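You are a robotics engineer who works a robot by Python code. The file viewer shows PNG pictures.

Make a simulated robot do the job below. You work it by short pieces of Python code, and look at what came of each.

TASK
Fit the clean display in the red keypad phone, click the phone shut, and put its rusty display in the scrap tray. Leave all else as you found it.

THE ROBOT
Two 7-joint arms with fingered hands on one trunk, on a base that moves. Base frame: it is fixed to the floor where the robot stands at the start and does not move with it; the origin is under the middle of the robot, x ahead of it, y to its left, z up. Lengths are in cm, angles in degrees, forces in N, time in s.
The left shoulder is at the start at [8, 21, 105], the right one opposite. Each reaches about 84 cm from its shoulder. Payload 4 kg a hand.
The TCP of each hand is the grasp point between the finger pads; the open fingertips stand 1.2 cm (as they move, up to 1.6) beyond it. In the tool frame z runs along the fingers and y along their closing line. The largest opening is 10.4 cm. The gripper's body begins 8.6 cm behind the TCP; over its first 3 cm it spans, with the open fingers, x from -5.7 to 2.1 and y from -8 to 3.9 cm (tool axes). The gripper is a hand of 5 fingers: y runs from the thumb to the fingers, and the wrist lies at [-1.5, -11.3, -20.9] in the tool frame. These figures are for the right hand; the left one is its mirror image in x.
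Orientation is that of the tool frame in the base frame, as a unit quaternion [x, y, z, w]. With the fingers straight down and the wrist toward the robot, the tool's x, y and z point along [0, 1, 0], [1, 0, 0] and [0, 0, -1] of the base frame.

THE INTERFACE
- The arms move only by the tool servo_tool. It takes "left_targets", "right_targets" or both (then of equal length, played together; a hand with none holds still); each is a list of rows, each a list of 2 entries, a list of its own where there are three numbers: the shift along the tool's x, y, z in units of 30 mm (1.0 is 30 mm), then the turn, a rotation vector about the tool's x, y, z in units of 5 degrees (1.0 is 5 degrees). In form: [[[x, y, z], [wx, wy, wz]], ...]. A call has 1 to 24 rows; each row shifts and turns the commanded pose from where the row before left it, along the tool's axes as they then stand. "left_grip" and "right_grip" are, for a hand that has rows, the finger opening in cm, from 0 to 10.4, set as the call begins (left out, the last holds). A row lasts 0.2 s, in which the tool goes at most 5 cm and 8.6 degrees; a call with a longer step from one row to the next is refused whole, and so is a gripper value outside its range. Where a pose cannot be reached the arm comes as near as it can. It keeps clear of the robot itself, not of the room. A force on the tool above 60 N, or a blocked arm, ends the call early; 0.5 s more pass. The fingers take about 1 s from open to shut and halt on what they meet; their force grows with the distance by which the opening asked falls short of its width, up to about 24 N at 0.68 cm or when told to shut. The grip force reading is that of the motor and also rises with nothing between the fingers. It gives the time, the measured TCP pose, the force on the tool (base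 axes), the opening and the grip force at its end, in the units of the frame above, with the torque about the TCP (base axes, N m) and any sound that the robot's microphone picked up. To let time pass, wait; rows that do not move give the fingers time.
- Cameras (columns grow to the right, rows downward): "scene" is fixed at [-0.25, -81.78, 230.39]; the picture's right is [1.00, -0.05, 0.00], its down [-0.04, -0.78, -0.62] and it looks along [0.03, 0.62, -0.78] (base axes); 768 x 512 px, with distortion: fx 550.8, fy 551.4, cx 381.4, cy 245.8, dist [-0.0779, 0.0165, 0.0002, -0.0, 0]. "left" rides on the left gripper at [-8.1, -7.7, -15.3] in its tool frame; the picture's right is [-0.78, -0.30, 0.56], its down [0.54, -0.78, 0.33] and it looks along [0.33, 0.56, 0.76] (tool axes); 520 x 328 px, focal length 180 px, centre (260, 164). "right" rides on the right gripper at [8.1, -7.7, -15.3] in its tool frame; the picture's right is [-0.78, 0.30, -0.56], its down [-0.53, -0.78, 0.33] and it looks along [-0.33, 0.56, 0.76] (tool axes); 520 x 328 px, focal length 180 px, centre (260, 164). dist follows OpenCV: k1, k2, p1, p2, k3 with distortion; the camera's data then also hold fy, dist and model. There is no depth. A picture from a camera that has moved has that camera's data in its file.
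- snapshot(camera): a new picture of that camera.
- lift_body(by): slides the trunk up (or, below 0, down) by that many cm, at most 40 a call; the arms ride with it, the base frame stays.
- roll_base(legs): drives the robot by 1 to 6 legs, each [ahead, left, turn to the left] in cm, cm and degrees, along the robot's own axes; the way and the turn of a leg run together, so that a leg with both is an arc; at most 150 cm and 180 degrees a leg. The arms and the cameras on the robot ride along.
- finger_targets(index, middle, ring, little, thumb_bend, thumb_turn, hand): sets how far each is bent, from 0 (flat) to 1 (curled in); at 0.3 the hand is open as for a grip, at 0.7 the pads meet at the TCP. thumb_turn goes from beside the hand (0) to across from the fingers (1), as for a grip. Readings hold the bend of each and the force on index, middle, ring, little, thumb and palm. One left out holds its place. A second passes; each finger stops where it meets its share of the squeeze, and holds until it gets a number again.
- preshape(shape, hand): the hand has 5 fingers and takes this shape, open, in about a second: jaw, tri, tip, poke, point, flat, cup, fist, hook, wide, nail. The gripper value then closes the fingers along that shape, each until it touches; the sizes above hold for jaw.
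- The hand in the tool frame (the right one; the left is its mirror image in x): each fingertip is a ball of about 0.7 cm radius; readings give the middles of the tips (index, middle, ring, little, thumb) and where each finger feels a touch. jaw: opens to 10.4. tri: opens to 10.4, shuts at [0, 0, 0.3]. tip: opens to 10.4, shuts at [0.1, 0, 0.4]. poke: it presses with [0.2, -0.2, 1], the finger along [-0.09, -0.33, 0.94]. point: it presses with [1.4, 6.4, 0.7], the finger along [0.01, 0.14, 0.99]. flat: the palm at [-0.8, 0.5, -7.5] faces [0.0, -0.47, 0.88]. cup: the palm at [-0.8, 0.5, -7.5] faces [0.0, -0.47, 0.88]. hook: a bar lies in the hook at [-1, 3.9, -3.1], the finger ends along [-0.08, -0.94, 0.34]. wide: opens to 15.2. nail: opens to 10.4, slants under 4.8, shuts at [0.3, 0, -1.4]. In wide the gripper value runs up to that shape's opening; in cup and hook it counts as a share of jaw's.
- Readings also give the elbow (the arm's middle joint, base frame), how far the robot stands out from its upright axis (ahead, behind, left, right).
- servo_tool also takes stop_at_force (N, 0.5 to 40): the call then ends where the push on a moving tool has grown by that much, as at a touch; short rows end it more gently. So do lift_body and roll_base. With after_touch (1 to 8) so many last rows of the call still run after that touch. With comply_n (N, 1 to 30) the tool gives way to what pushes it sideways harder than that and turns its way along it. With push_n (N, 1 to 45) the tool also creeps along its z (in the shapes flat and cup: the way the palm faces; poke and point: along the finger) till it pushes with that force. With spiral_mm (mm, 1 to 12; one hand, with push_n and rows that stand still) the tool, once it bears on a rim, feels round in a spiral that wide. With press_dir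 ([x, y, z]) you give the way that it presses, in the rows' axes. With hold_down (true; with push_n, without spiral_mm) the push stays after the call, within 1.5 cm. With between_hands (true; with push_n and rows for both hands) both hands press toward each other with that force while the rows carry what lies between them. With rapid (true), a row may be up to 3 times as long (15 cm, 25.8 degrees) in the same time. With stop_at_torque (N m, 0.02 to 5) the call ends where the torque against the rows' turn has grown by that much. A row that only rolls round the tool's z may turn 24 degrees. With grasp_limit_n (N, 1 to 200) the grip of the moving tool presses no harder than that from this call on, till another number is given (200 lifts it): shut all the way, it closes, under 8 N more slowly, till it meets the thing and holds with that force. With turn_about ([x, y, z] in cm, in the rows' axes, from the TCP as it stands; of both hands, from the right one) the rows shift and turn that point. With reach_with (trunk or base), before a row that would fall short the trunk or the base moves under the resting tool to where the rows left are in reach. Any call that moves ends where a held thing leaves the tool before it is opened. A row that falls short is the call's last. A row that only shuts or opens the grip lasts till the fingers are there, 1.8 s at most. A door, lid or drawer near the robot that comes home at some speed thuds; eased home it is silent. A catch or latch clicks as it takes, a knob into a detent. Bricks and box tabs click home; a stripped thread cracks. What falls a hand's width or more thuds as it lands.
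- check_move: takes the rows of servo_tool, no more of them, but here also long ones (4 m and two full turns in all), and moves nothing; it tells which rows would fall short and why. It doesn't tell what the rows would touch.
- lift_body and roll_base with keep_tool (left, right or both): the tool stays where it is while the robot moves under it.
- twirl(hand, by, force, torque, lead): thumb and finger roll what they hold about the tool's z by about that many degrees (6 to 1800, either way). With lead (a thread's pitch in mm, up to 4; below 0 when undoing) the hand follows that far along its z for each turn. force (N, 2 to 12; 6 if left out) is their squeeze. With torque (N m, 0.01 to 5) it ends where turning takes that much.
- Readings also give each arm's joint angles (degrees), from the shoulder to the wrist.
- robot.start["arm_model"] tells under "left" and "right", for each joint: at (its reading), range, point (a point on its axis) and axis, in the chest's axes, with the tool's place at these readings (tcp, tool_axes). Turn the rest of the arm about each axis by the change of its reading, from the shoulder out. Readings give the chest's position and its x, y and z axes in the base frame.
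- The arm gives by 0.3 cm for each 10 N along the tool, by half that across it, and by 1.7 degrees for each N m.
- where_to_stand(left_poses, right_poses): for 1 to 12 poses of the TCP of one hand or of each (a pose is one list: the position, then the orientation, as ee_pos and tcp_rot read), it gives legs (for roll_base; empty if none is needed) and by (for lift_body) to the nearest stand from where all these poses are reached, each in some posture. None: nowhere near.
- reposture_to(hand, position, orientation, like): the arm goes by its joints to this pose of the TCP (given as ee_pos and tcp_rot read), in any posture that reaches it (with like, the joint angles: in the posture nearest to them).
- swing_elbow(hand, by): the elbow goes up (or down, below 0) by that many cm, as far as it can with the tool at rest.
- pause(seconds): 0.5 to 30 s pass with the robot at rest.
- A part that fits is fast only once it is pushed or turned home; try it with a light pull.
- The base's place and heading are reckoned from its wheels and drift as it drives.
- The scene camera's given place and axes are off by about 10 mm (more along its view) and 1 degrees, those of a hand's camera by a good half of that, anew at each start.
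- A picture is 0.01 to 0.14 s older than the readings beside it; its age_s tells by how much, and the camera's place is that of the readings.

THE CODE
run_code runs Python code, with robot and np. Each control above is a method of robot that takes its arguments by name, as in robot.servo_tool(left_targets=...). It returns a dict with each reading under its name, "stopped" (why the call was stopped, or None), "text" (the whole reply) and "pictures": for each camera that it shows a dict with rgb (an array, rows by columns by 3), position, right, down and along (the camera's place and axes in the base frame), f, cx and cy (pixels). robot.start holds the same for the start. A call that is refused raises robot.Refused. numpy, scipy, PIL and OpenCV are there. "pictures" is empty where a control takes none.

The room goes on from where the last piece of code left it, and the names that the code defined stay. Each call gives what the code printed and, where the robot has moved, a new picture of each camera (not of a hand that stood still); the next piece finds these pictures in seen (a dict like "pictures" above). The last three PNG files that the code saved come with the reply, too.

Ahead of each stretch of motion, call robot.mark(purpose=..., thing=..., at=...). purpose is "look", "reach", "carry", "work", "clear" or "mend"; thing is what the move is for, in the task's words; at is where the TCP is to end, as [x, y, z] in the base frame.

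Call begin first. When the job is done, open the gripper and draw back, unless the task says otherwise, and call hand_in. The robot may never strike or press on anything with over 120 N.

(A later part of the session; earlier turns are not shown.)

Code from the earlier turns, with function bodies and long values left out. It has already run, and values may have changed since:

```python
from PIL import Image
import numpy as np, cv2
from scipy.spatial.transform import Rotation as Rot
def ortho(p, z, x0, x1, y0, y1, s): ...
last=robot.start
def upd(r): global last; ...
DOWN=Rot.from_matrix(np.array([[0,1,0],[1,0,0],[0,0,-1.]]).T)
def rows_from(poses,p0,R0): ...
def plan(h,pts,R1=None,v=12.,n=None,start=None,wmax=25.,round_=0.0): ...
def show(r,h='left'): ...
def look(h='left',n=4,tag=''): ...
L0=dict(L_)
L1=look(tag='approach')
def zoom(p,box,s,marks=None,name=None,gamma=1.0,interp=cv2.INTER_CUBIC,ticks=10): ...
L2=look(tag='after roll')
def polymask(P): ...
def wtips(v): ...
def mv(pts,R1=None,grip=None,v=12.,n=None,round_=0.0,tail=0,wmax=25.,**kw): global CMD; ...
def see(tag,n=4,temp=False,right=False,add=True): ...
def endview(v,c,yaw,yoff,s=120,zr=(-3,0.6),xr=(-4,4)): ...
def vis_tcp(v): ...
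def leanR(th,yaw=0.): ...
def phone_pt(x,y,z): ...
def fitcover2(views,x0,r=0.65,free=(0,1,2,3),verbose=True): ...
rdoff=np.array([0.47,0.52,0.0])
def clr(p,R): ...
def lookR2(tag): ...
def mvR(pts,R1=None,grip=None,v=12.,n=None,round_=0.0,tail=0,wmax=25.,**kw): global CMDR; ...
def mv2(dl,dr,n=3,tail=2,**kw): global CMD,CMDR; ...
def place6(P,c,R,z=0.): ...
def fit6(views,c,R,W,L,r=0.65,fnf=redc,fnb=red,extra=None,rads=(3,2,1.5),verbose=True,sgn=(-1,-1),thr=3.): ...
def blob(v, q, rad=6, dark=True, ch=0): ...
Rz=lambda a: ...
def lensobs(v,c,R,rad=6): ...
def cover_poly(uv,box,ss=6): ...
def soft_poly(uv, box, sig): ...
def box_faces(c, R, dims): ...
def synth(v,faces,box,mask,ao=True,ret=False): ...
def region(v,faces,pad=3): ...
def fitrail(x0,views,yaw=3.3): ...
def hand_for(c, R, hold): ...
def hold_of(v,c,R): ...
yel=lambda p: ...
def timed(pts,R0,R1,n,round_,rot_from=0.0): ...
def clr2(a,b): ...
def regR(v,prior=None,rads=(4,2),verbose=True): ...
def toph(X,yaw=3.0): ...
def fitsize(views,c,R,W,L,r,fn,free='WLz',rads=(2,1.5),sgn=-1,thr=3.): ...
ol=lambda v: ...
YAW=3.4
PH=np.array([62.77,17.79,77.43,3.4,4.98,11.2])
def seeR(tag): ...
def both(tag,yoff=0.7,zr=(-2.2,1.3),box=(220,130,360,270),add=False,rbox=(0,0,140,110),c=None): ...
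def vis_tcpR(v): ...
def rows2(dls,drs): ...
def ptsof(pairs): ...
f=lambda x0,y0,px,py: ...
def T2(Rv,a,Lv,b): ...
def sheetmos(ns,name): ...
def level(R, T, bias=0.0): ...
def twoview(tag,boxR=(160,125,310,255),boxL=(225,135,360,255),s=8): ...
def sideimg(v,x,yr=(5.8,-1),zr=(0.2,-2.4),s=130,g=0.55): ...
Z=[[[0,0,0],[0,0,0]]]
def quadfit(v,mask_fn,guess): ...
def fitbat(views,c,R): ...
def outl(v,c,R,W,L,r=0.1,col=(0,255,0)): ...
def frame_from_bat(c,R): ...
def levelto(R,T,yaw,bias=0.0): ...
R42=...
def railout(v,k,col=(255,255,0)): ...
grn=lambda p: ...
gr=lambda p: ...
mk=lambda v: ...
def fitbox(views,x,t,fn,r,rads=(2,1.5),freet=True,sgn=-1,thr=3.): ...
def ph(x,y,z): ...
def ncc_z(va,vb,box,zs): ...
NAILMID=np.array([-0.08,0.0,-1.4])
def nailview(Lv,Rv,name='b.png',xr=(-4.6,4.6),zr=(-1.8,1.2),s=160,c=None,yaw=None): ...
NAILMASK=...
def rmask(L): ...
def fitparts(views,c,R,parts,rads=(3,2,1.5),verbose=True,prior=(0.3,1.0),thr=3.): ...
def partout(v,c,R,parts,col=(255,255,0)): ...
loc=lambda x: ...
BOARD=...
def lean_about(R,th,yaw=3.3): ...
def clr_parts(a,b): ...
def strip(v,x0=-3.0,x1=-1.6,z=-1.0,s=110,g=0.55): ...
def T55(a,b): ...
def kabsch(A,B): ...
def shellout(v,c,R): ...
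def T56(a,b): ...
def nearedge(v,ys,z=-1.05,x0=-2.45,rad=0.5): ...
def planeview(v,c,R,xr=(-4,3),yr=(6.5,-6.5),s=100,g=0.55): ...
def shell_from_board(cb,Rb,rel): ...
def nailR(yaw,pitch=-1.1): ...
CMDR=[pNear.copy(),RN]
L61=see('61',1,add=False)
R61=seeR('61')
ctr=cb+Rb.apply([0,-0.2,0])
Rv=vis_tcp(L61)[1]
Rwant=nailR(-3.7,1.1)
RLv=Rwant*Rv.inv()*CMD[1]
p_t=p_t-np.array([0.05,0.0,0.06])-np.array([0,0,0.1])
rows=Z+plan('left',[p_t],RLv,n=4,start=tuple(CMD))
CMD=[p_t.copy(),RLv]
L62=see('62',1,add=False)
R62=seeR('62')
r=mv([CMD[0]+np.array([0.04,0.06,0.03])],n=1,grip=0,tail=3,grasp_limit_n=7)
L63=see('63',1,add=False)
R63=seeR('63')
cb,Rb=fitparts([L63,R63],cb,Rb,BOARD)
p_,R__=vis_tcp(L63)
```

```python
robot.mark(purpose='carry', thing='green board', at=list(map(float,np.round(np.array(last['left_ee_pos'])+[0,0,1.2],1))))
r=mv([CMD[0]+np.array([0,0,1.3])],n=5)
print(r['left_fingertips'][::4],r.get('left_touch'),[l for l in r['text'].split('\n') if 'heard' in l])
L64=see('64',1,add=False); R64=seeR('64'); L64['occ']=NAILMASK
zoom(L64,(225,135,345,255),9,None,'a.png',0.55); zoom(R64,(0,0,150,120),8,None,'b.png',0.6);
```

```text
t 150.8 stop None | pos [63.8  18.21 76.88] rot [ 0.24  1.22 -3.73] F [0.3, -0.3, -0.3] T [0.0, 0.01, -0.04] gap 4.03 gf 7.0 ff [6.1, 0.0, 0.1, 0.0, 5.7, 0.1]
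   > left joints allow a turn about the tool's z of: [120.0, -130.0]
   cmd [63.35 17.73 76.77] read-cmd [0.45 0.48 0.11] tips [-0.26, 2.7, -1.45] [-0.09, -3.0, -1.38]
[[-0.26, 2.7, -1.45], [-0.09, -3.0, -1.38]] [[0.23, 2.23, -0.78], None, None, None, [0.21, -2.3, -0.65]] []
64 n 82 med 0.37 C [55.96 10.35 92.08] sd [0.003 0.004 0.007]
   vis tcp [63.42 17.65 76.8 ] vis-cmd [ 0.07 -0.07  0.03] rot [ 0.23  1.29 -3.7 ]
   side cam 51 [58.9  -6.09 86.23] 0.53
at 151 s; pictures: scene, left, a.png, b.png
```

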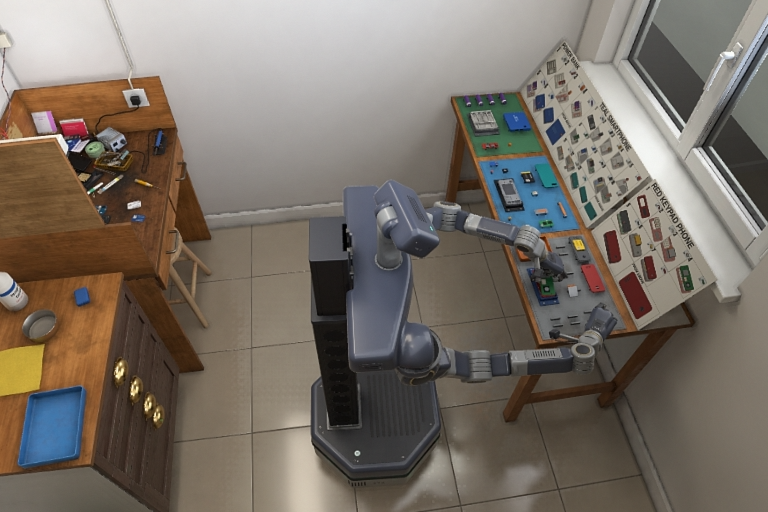

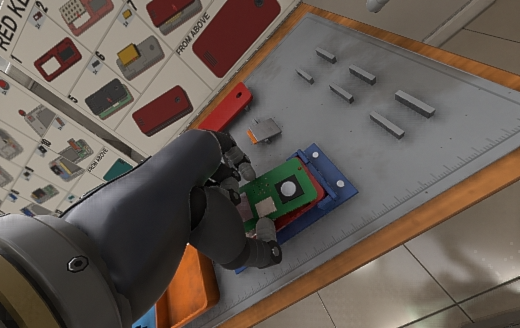

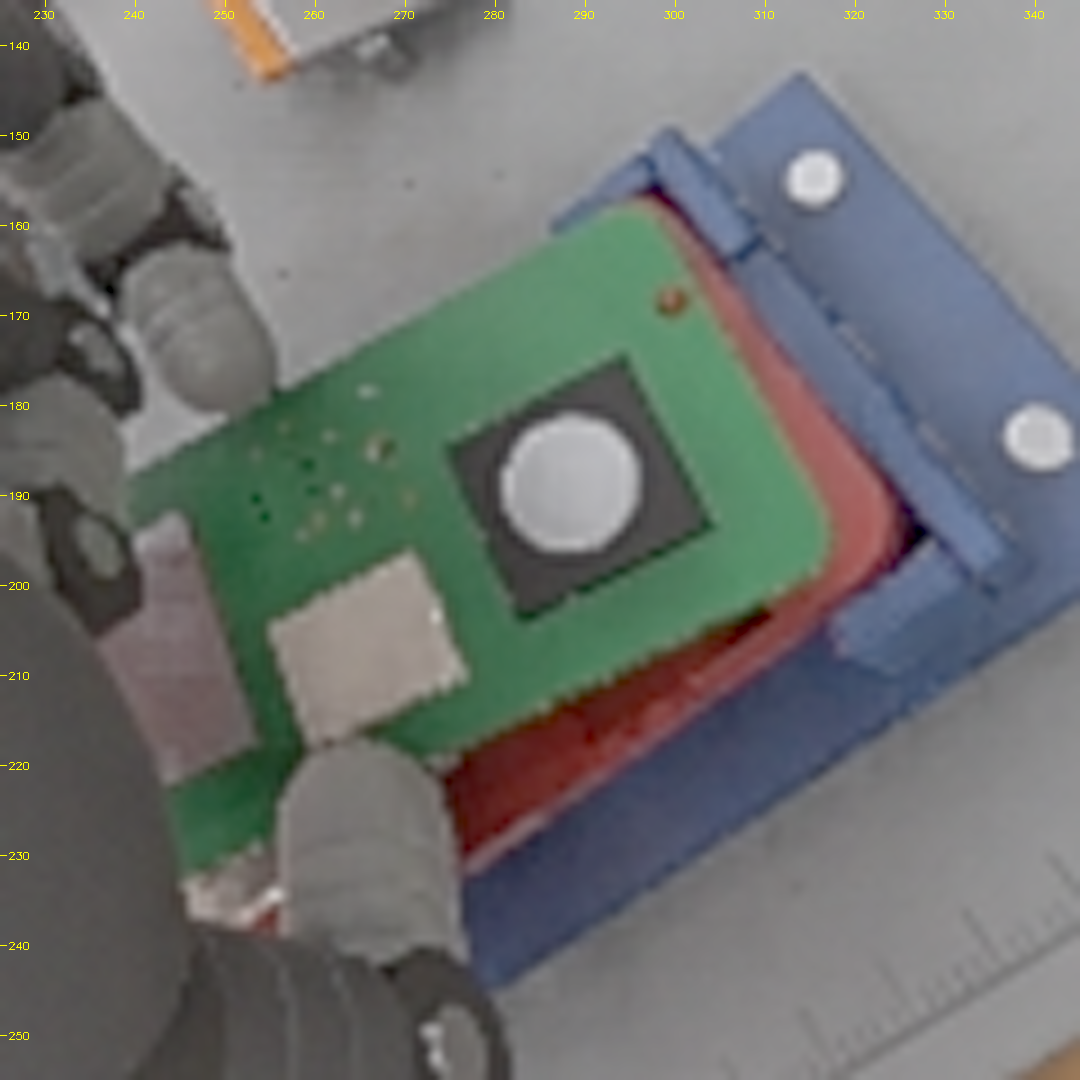

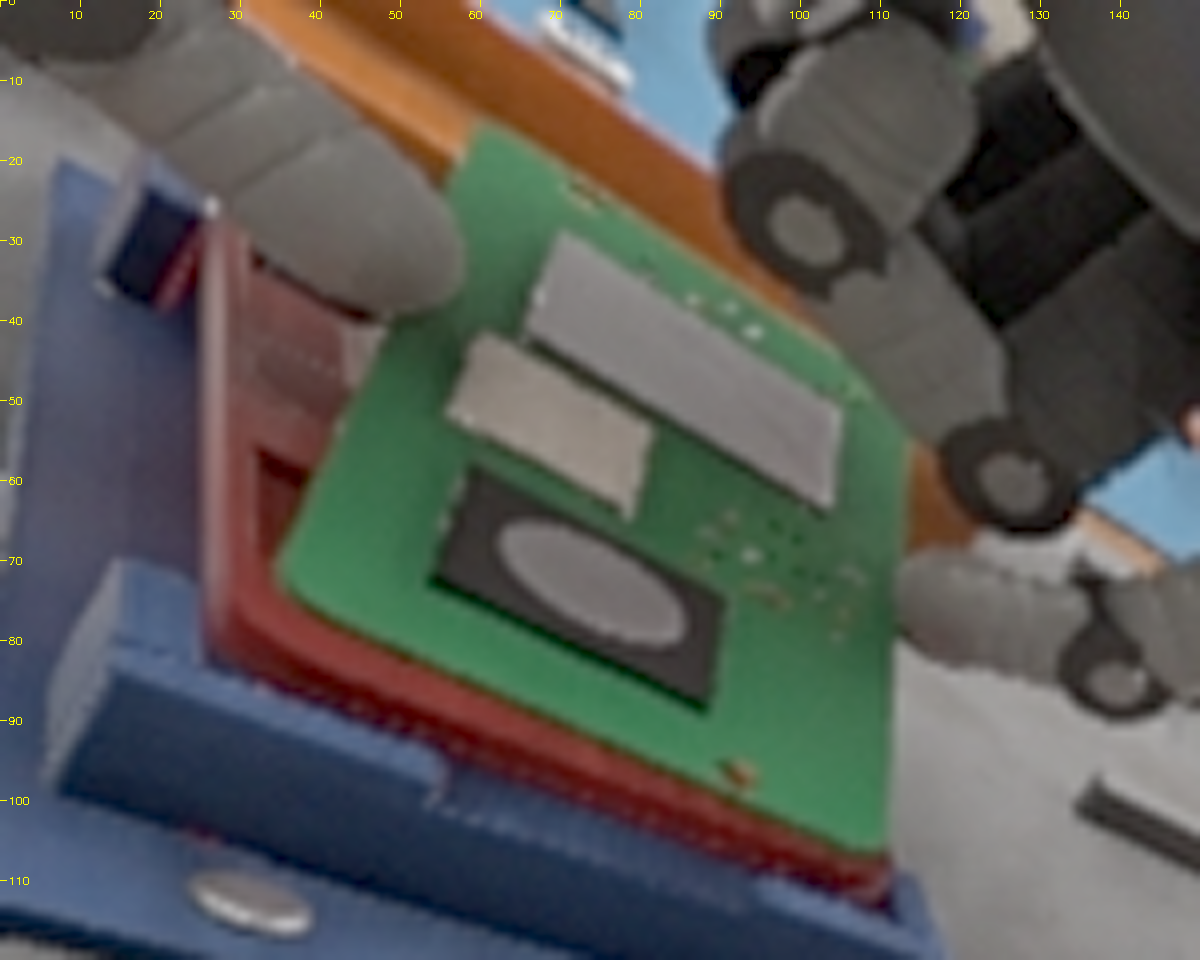

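```python
cb64,Rb64=fitparts([L64,R64],cb+np.array([0,0,1.2]),Rb*Rot.from_euler('x',11,degrees=True),BOARD,rads=(5,3,2,1.5))
for nm,pl in [('hole-y',[1.05,-4.9,0]),('near-y',[-2.22,-5.3,0]),('far-y',[2.22,-5.3,0])]: print(nm,toph(cb64+Rb64.apply(pl),YAW))
p_,R__=vis_tcp(L64); print('touch in board',[Rb64.inv().apply(p_+R__.apply(t)-cb64).round(2) for t in last['left_touch'] if t is not None])
Image.fromarray(np.vstack([endview(v,PH[:3],YAW,-5.6,180,(-1.9,0.2),(-3.3,3.3)) for v in (R63,R64,R42)])).save('a.png')
zoom(L64,(280,150,330,215),16,partout(L64,cb64,Rb64,BOARD),'b.png',0.55);
```

```text
parts [63.26 17.81 77.72] ph [ 0.49 -0.01  0.29] yaw/tilt/roll [-3.33 10.03 -1.78] med 0.2 436
hole-y [ 0.97 -4.93 -0.53]
near-y [-2.32 -4.92 -0.7 ]
far-y [ 2.09 -5.47 -0.57]
touch in board [array([ 2.4 ,  0.04, -0.27]), array([-2.13,  0.04, -0.16])]
at 151 s; pictures: a.png, b.png
```

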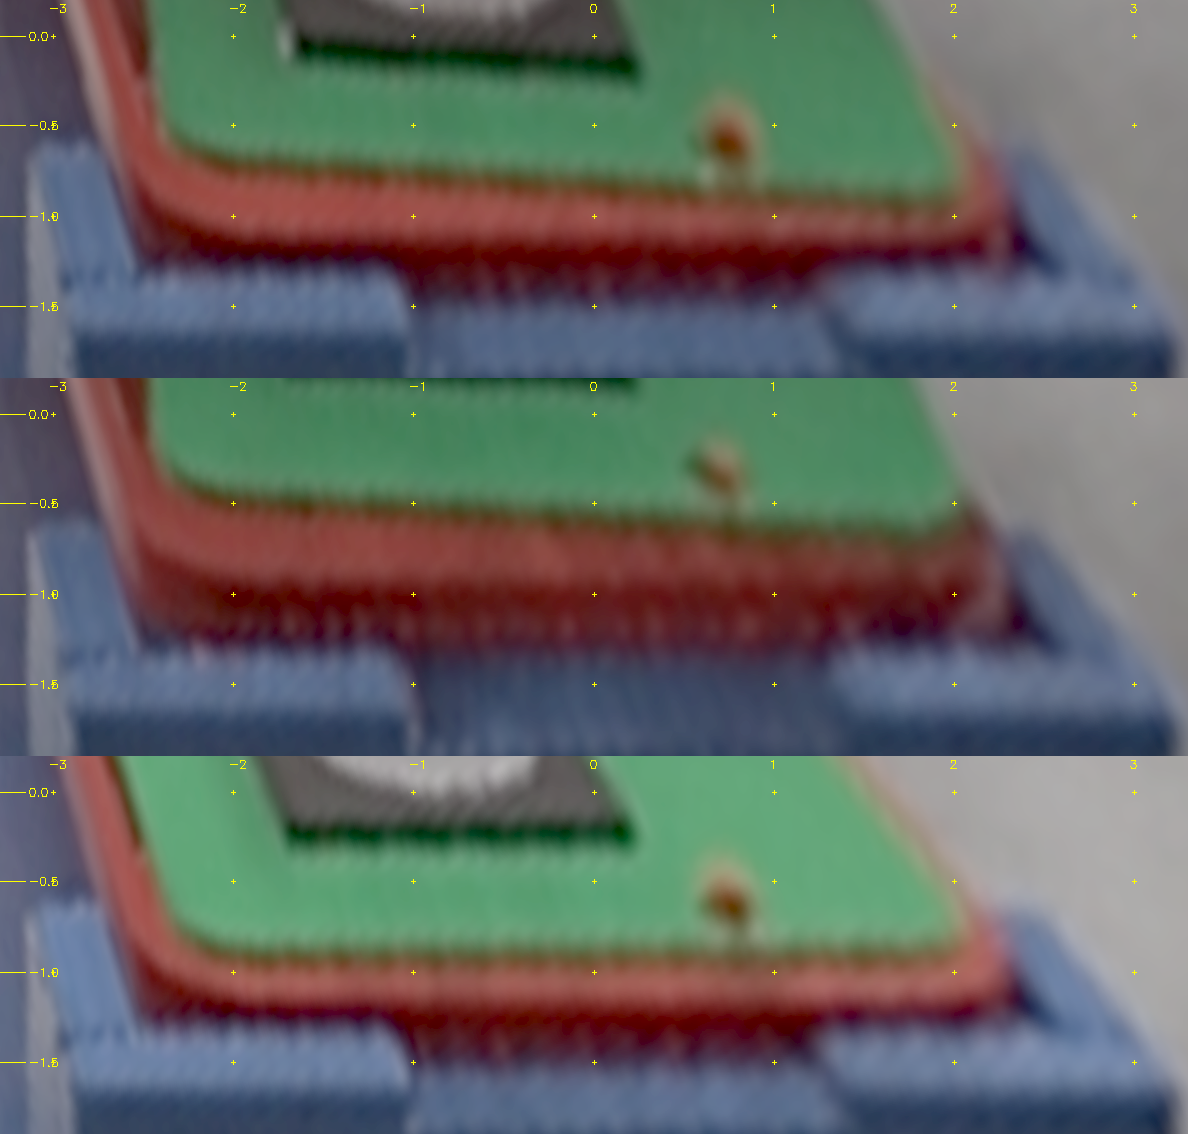

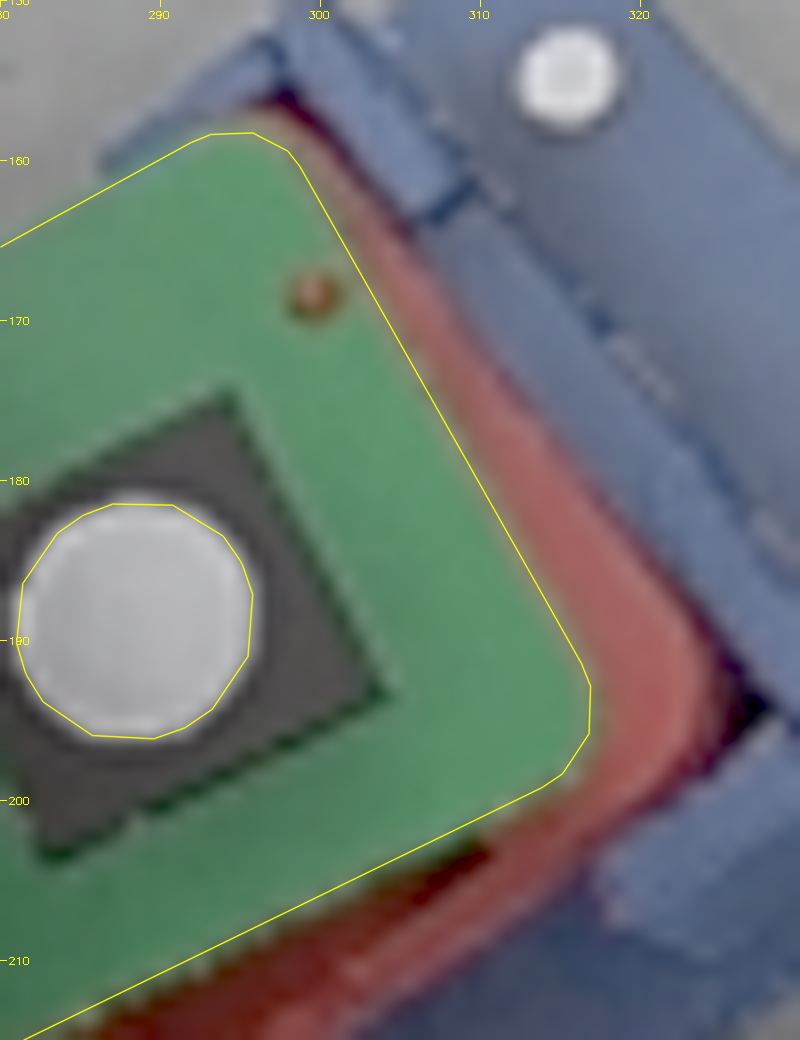

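```python
import inspect
print(CMD[0],CMD[1].as_quat(),(CMD[1]*DOWN.inv()).as_rotvec(degrees=True)); print(CMDR)
show(last)
Lx=look('left',1,'Lx'); Rx=look('right',1,'Rx'); 
Image.fromarray(Lx['rgb']).resize((1300,820),Image.BICUBIC).save('a.png')
Image.fromarray(Rx['rgb']).resize((1300,820),Image.BICUBIC).save('b.png')
Sx=robot.snapshot(camera='scene')['pictures']['scene']
zoom(Sx,(480,90,680,240),5,None,'c.png')
print(BOARD)
```

```text
[63.34528042 17.72517676 76.77      ] [ 0.72883725  0.68463685 -0.00721872 -0.00406807] [-0.25533677  0.91471129 -3.58211503]
[array([75.13,  0.57, 80.15]), Rotation.from_matrix(array([[-0.78484802,  0.41249999,  0.46244713],
                            [ 0.6067193 ,  0.66338093,  0.43796967],
                            [-0.12611612,  0.62431522, -0.77092492]]))]
t 150.8 stop None | pos [63.8  18.21 76.88] rot [ 0.24  1.22 -3.73] F [0.3, -0.3, -0.3] T [0.0, 0.01, -0.04] gap 4.03 gf 7.0 ff [6.1, 0.0, 0.1, 0.0, 5.7, 0.1]
   > left joints allow a turn about the tool's z of: [120.0, -130.0]
[(array([0., 0., 0.]), np.float64(4.4529563767086575), np.float64(10.626719835313397), 0.5, 0.17, <function <lambda> at 0x7f2ba3ee13a0>, -1), (array([0.04828864, 2.13018747, 0.1789875 ]), np.float64(2.751700636013146), np.float64(2.485499905530706), 0.05, 0, <function <lambda> at 0x7f2ba3feeb60>, -1), (array([-0.95570039, -0.5584767 ,  0.09826795]), np.float64(1.4029219081180917), np.float64(1.7782520225015697), 0.05, 0, <function <lambda> at 0x7f2ba3fee700>, -1), (array([-0.38701749, -3.24114187,  0.12830194]), np.float64(1.4177619610324481), np.float64(1.3946088365352312), np.float64(0.6923044182676156), 0, <function <lambda> at 0x7f2ba3feec00>, -1)]
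at 151 s; pictures: a.png, b.png, c.png
```

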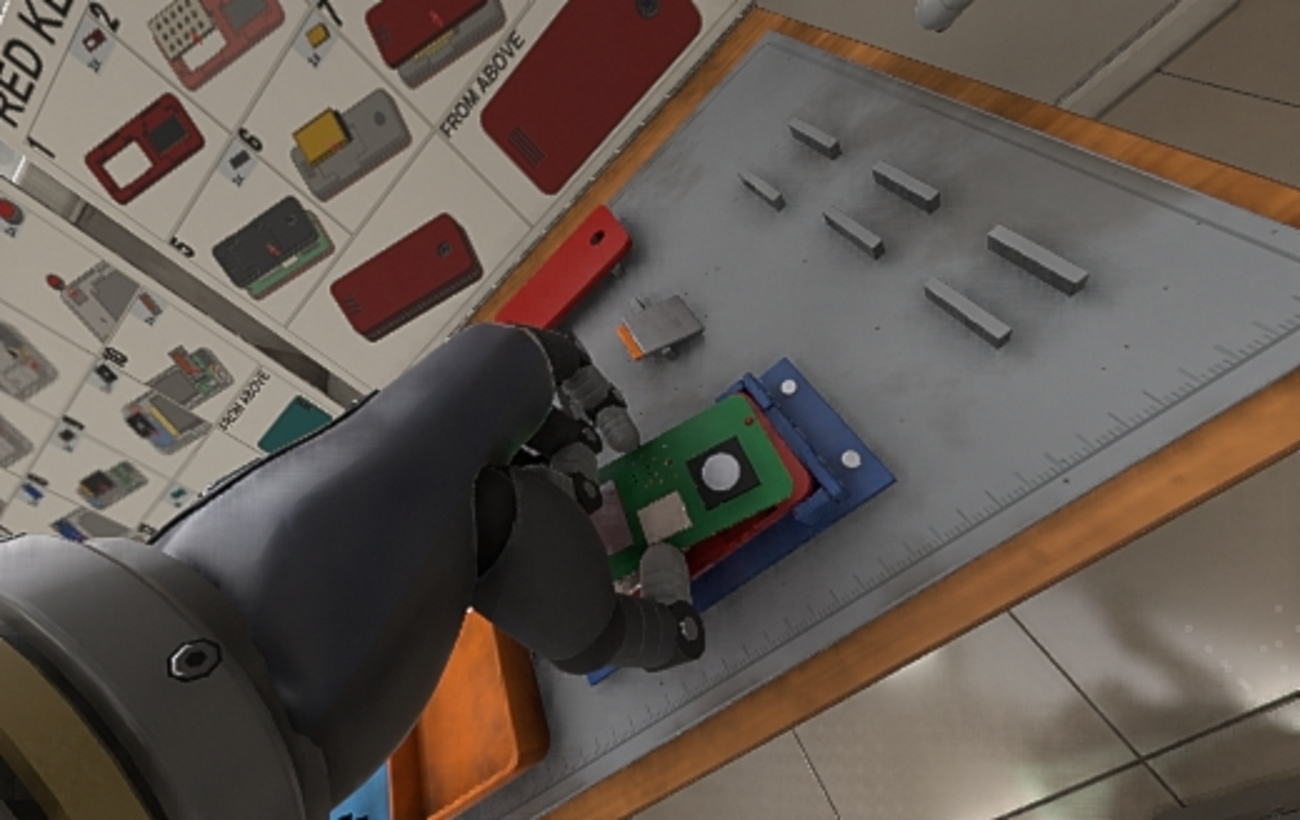

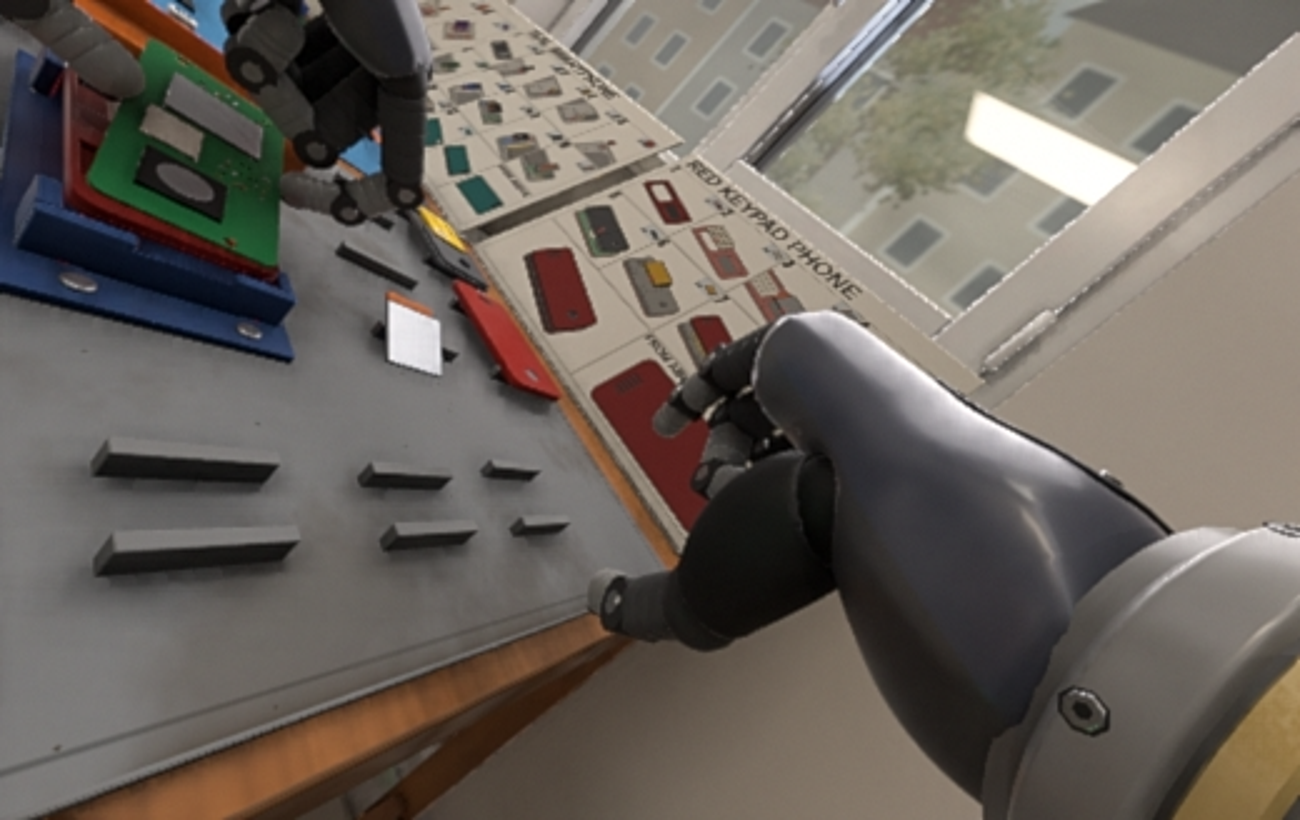

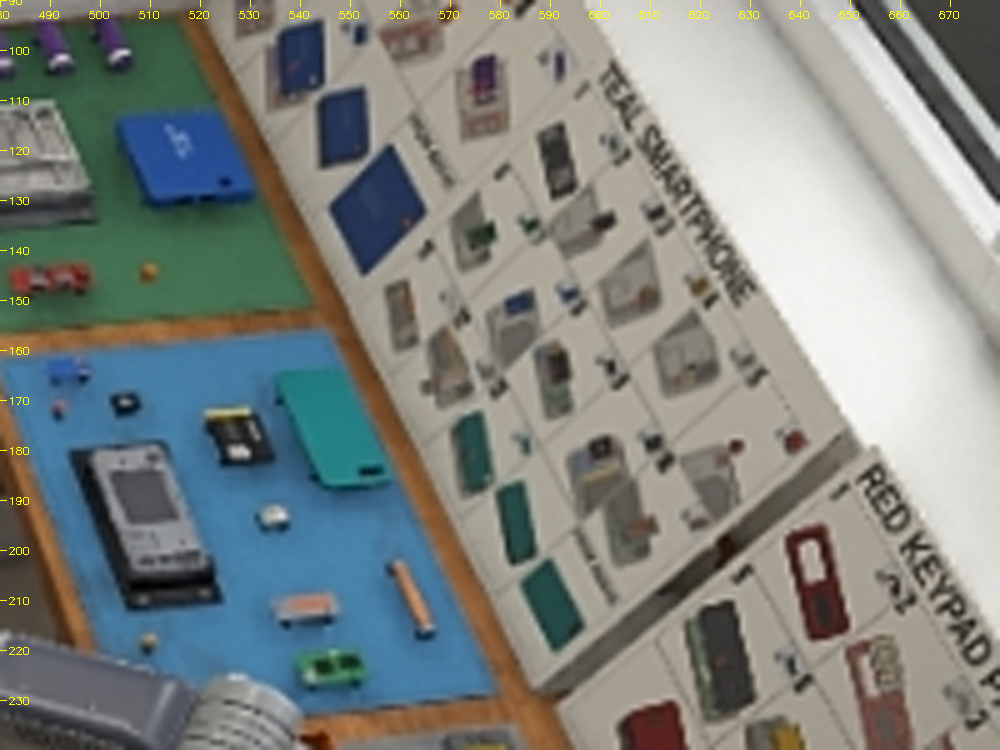

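```python
def pivot_poses(p0,R0,pl,axis,angs,shifts):
    piv=p0+R0.apply(pl); out=[]
    for a,d in zip(angs,shifts):
        R=Rot.from_rotvec(np.radians(a)*np.array(axis))*R0
        out.append((piv+np.array(d,float)-R.apply(pl),R))
    return out
def play(poses,**kw):
    global CMD
    r=upd(robot.servo_tool(left_targets=rows_from(poses,CMD[0],CMD[1]),**kw)); CMD=[np.array(poses[-1][0],float),poses[-1][1]]; show(r)
    print('   cmd',CMD[0].round(2),'read-cmd',(np.array(r['left_ee_pos'])-CMD[0]).round(2)); return r
ax=CMD[1].apply([0,1,0]); ax[2]=0; ax/=np.linalg.norm(ax)
ps=pivot_poses(CMD[0],CMD[1],[0.25,0,-0.74],ax,[-0.5,-1.8,-3.8,-6,-8,-9],[(0,0,z) for z in (-0.15,-0.3,-0.42,-0.48,-0.5,-0.5)])
robot.mark(purpose='work',thing='circuit board of the red keypad phone',at=[float(x) for x in ps[-1][0]])
r=play(ps)
L65=see('L65',1,add=False); L65['occ']=NAILMASK; R65=seeR('R65')
c0=cb64+[0,0,-0.5]
for t0 in (10,6,2):
    Rg=Rot.from_euler('ZXY',[-3.3,t0,0],degrees=True); cb65,Rb65=fitparts([L65,R65],c0,Rg,BOARD)
zoom(R65,(0,0,150,140),8,partout(R65,cb65,Rb65,BOARD),'a.png',0.6); zoom(L65,(215,135,365,265),8,partout(L65,cb65,Rb65,BOARD),'b.png',0.6)
```

```text
t 152.4 stop None | pos [63.79 18.13 76.47] rot [-8.84  1.38 -3.81] F [-0.3, -0.5, 0.4] T [-0.01, 0.0, -0.01] gap 4.03 gf 6.8 ff [6.0, 0.1, 0.0, 0.0, 5.7, 0.0]
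   > left joints allow a turn about the tool's z of: [110.0, -140.0]
   cmd [63.34 17.61 76.32] read-cmd [0.45 0.52 0.15]
L65 n 71 med 0.42 C [56.02 12.78 92.71] sd [0.004 0.005 0.009]
   vis tcp [63.36 17.59 76.41] vis-cmd [ 0.02 -0.02  0.09] rot [-8.8   1.42 -3.83]
   side cam 51 [58.9  -6.07 86.23] 0.44
   parts [63.2  17.89 77.33] ph [ 0.44  0.08 -0.1 ] yaw/tilt/roll [-3.07 -1.22 -1.98] med 0.13 409
   parts [63.21 17.89 77.31] ph [ 0.44  0.07 -0.12] yaw/tilt/roll [-3.18 -1.45 -1.51] med 0.15 434
   parts [63.21 17.89 77.32] ph [ 0.44  0.07 -0.11] yaw/tilt/roll [-3.19 -1.44 -1.49] med 0.16 434
at 152 s; pictures: scene, left, a.png, b.png
```

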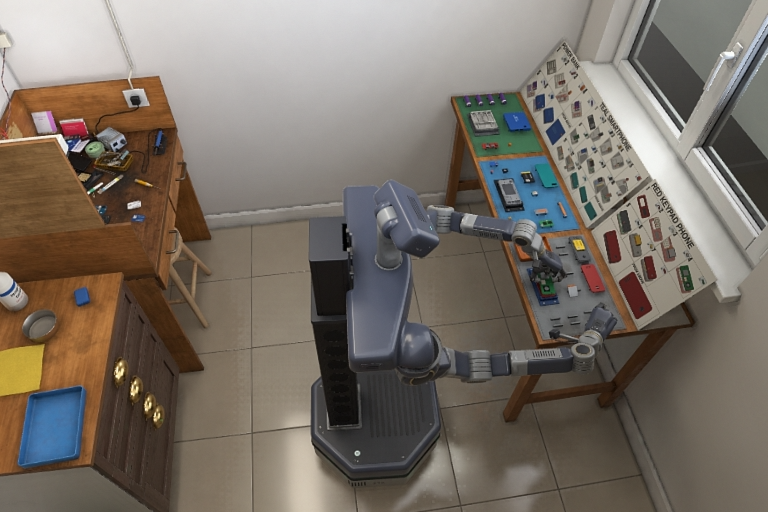

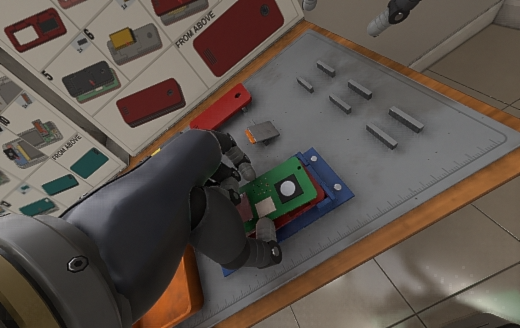

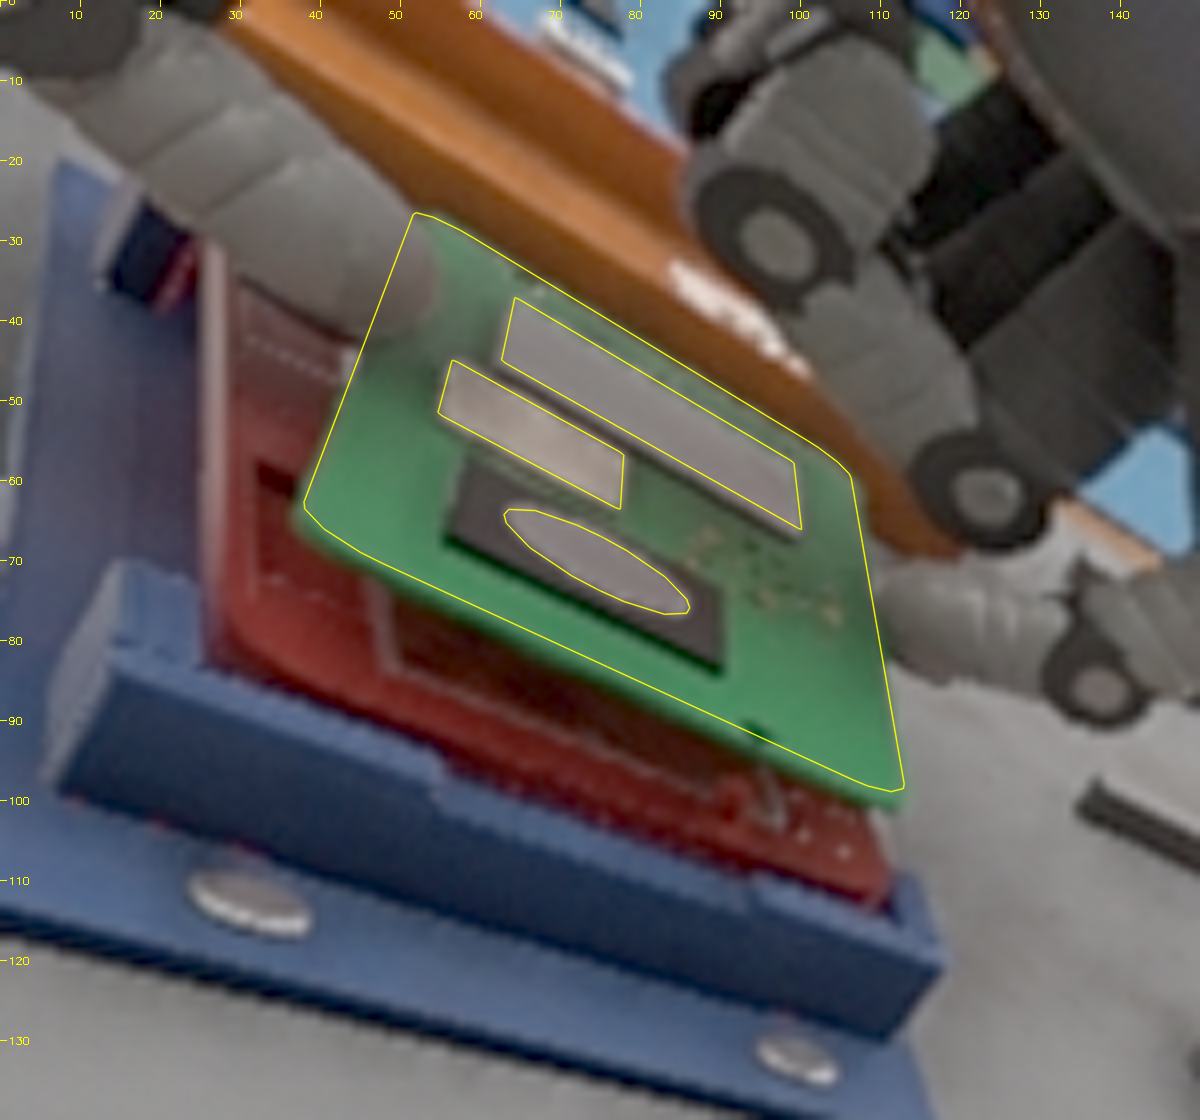

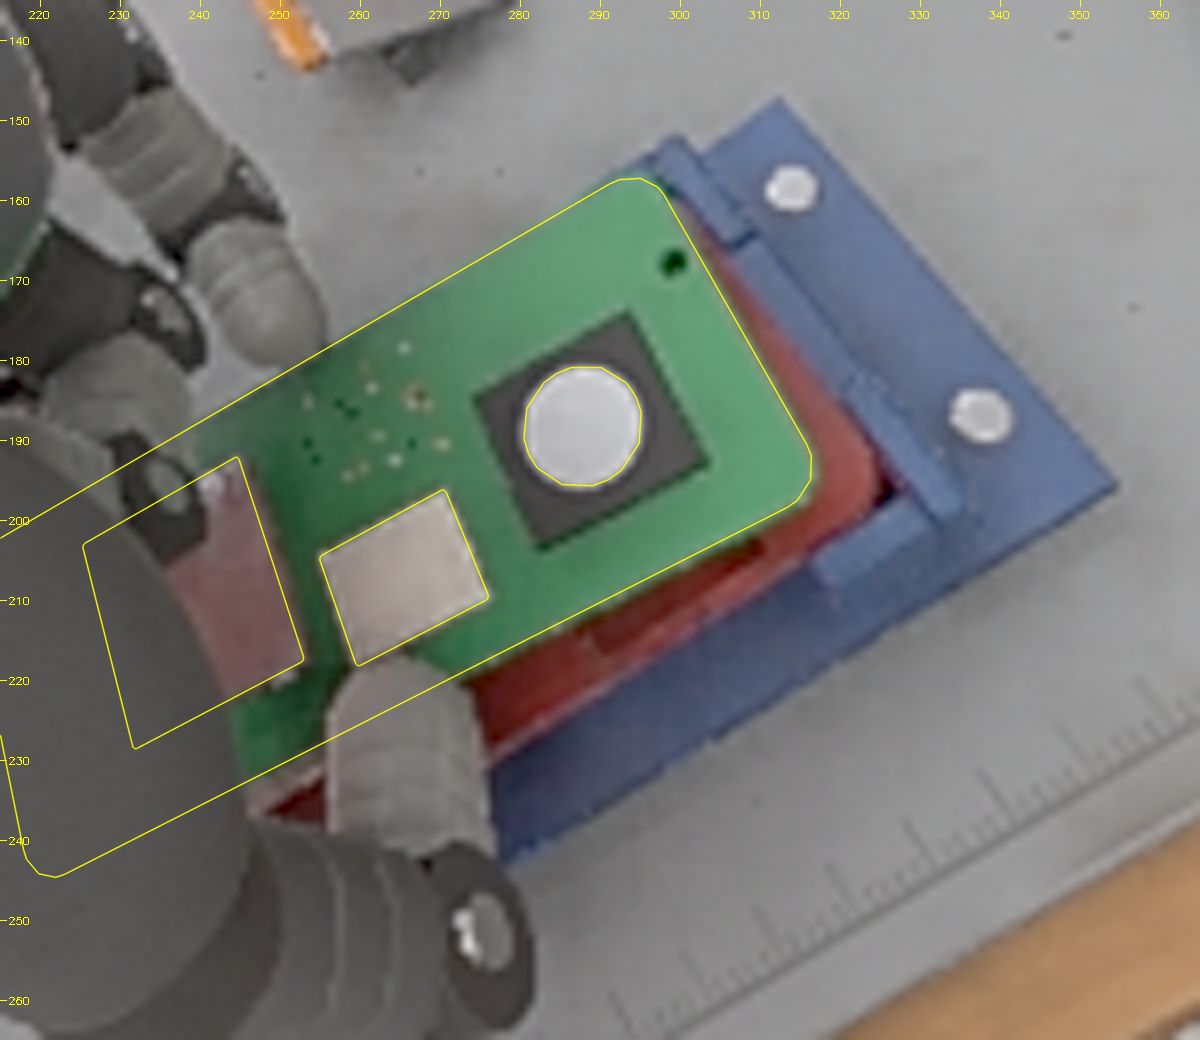

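```python
def orthog(v,z,x0,x1,y0,y1,s,g=0.6):
    im=ortho(v,z,x0,x1,y0,y1,s); im=(255*(im/255.)**g).astype(np.uint8).copy()
    for y in range(int(np.ceil(y0)),int(y1)+1):
        if y%2==0: cv2.putText(im,str(y),(int((y1-y)*s)-8,12),0,0.4,(255,255,0),1)
        for x in range(int(np.ceil(x0)),int(x1)+1):
            if x%2==0 and y%2==0: cv2.drawMarker(im,(int((y1-y)*s),int((x1-x)*s)),(255,255,0),cv2.MARKER_CROSS,4,1)
    for x in range(int(np.ceil(x0)),int(x1)+1):
        if x%2==0: cv2.putText(im,str(x),(2,int((x1-x)*s)+4),0,0.4,(255,255,0),1)
    return im
for k in range(40,60):
    v=globals().get('L%d'%k)
    if v is not None: print(k,v['position'].round(1),v['tcp'].round(1))
Image.fromarray(orthog(L1,75.1,56,86,8,40,36)).save('a.png')
print(L1['position'],L0['position'],L2['position'])
Image.fromarray(orthog(R65,75.1,56,86,8,40,36)).save('b.png')
```

```text
40 [55.7 10.1 92. ] [63.3 18.8 76.9]
41 [55.6 10.2 93.2] [63.2 19.  78.3]
42 [73.1 24.4 91.8] [80.6 32.9 76.5]
43 [72.9 24.7 91. ] [80.4 33.2 76. ]
44 [55.9 10.6 95.2] [63.2 19.3 80. ]
45 [56.   9.7 91.2] [63.3 18.4 76.1]
46 [55.7  9.7 90.7] [63.2 18.3 75.6]
47 [55.7  9.7 90.7] [63.4 18.4 75.6]
48 [55.7  9.8 92. ] [63.3 18.5 77.1]
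49 [55.7  9.7 90.8] [63.3 18.5 75.8]
50 [55.7  9.9 90.7] [63.4 18.5 75.7]
51 [55.7  9.9 90.8] [63.4 18.5 75.7]
52 [55.3 16.6 92.7] [63.3 18.1 75.8]
53 [55.3 16.6 92.8] [63.2 18.1 76. ]
54 [55.4 16.6 92.8] [63.2 18.2 75.9]
55 [54.9 16.6 94.1] [62.9 18.4 77.2]
56 [55.5 16.6 94.6] [63.6 18.2 77.6]
57 [55.5 16.6 94.5] [63.6 18.2 77.6]
58 [55.5 16.6 94.5] [63.6 18.2 77.6]
59 [55.5 10.5 91.7] [63.9 18.4 76.8]
[ 51.60327156  12.70733255 100.1944781 ] [ 38.48749013  21.09051684 112.65877395] [ 56.68204901  12.62527598 100.14055825]
at 152 s; pictures: a.png, b.png
```

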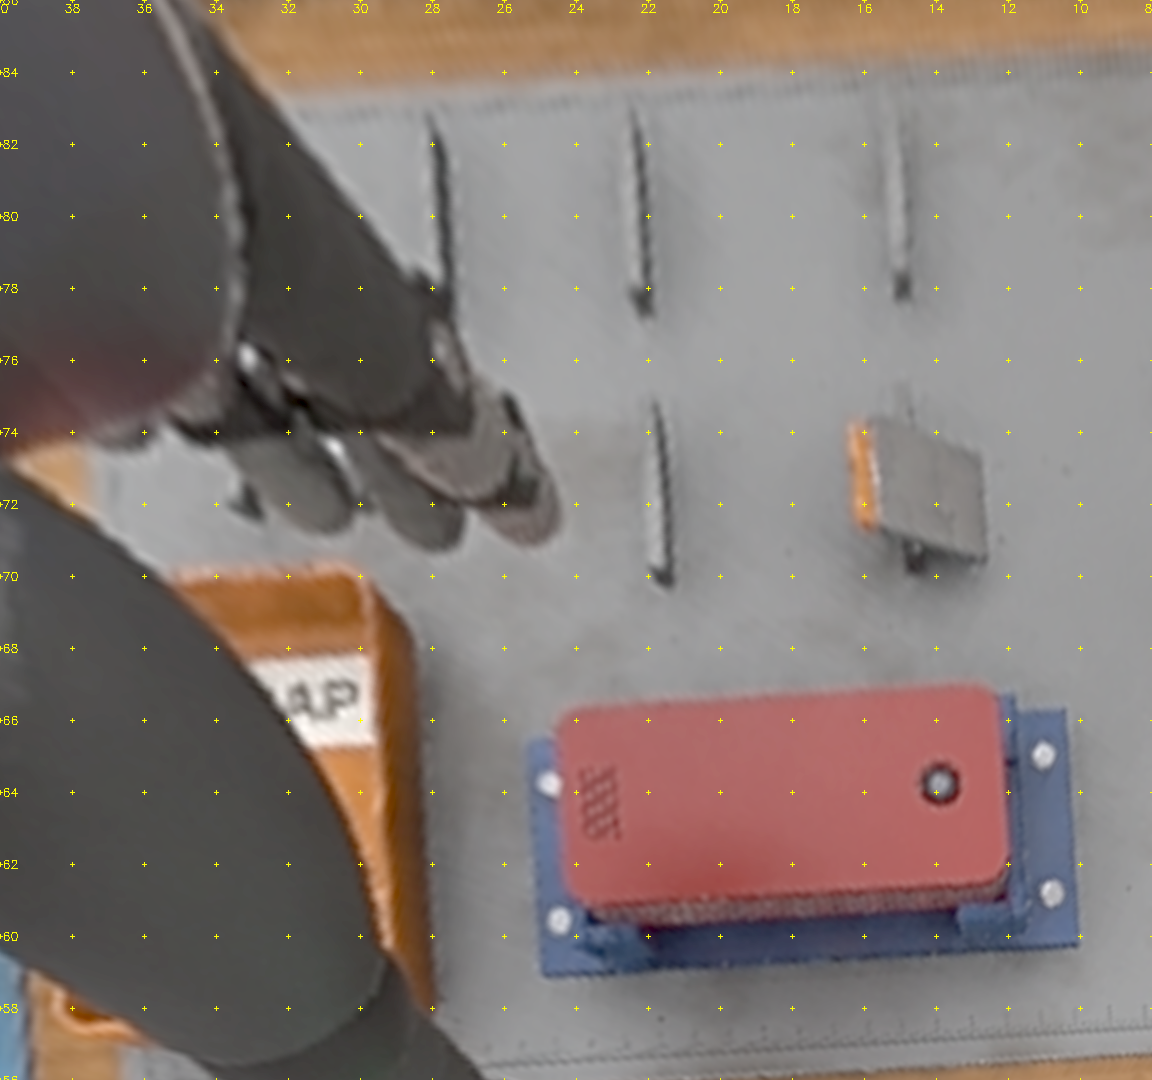

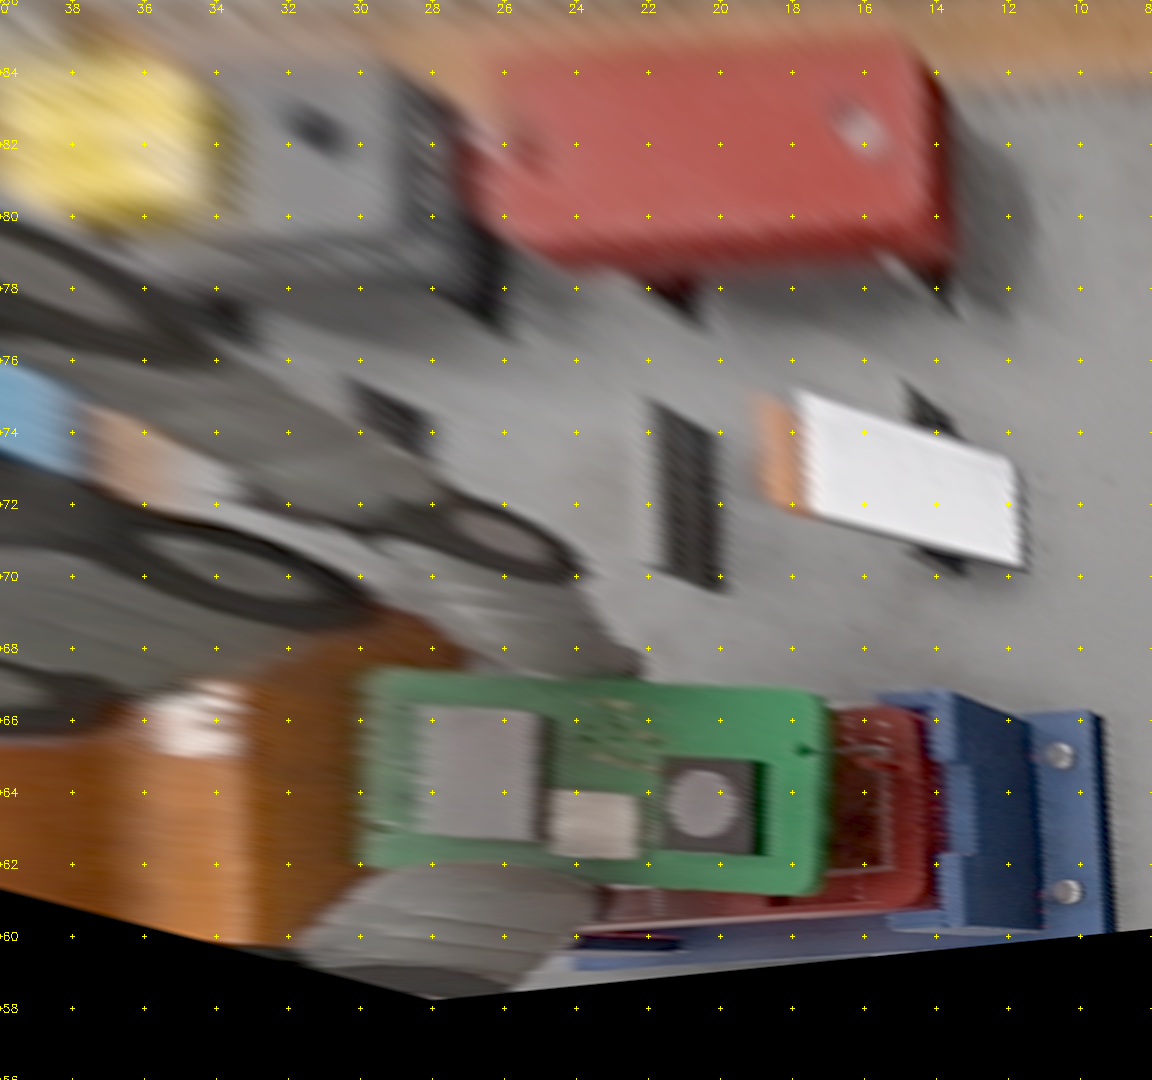

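```python
w=nailview(L65,R65,'a.png',xr=(-6,8),zr=(-2,5),s=90)
HB=hold_of(L65,cb65,Rb65); print(HB[0].round(2),(HB[1]*DOWN).as_euler('ZXY',degrees=True).round(2))
print(np.round(wtips(L65)-cb65,2))
print(R65['position'], last['left_fingertips'])
```

```text
balls [[3.28, -0.61, 0.4], [-2.36, 0.27, 0.42]]
[ 0.14 -0.19 -0.93] [-0.36 -2.7   7.4 ]
[[ 2.87 -0.52  0.52]
 [ 0.23  1.47  4.75]
 [-0.    3.19  5.11]
 [-0.01  4.43  5.46]
 [-2.81  0.03  0.53]]
[58.90030333 -6.07028638 86.23093178] [[-0.26, 2.7, -1.45], [0.88, -0.15, -5.86], [2.5, -0.51, -6.47], [3.67, -0.61, -7.0], [-0.09, -3.0, -1.38]]
at 152 s; pictures: a.png
```

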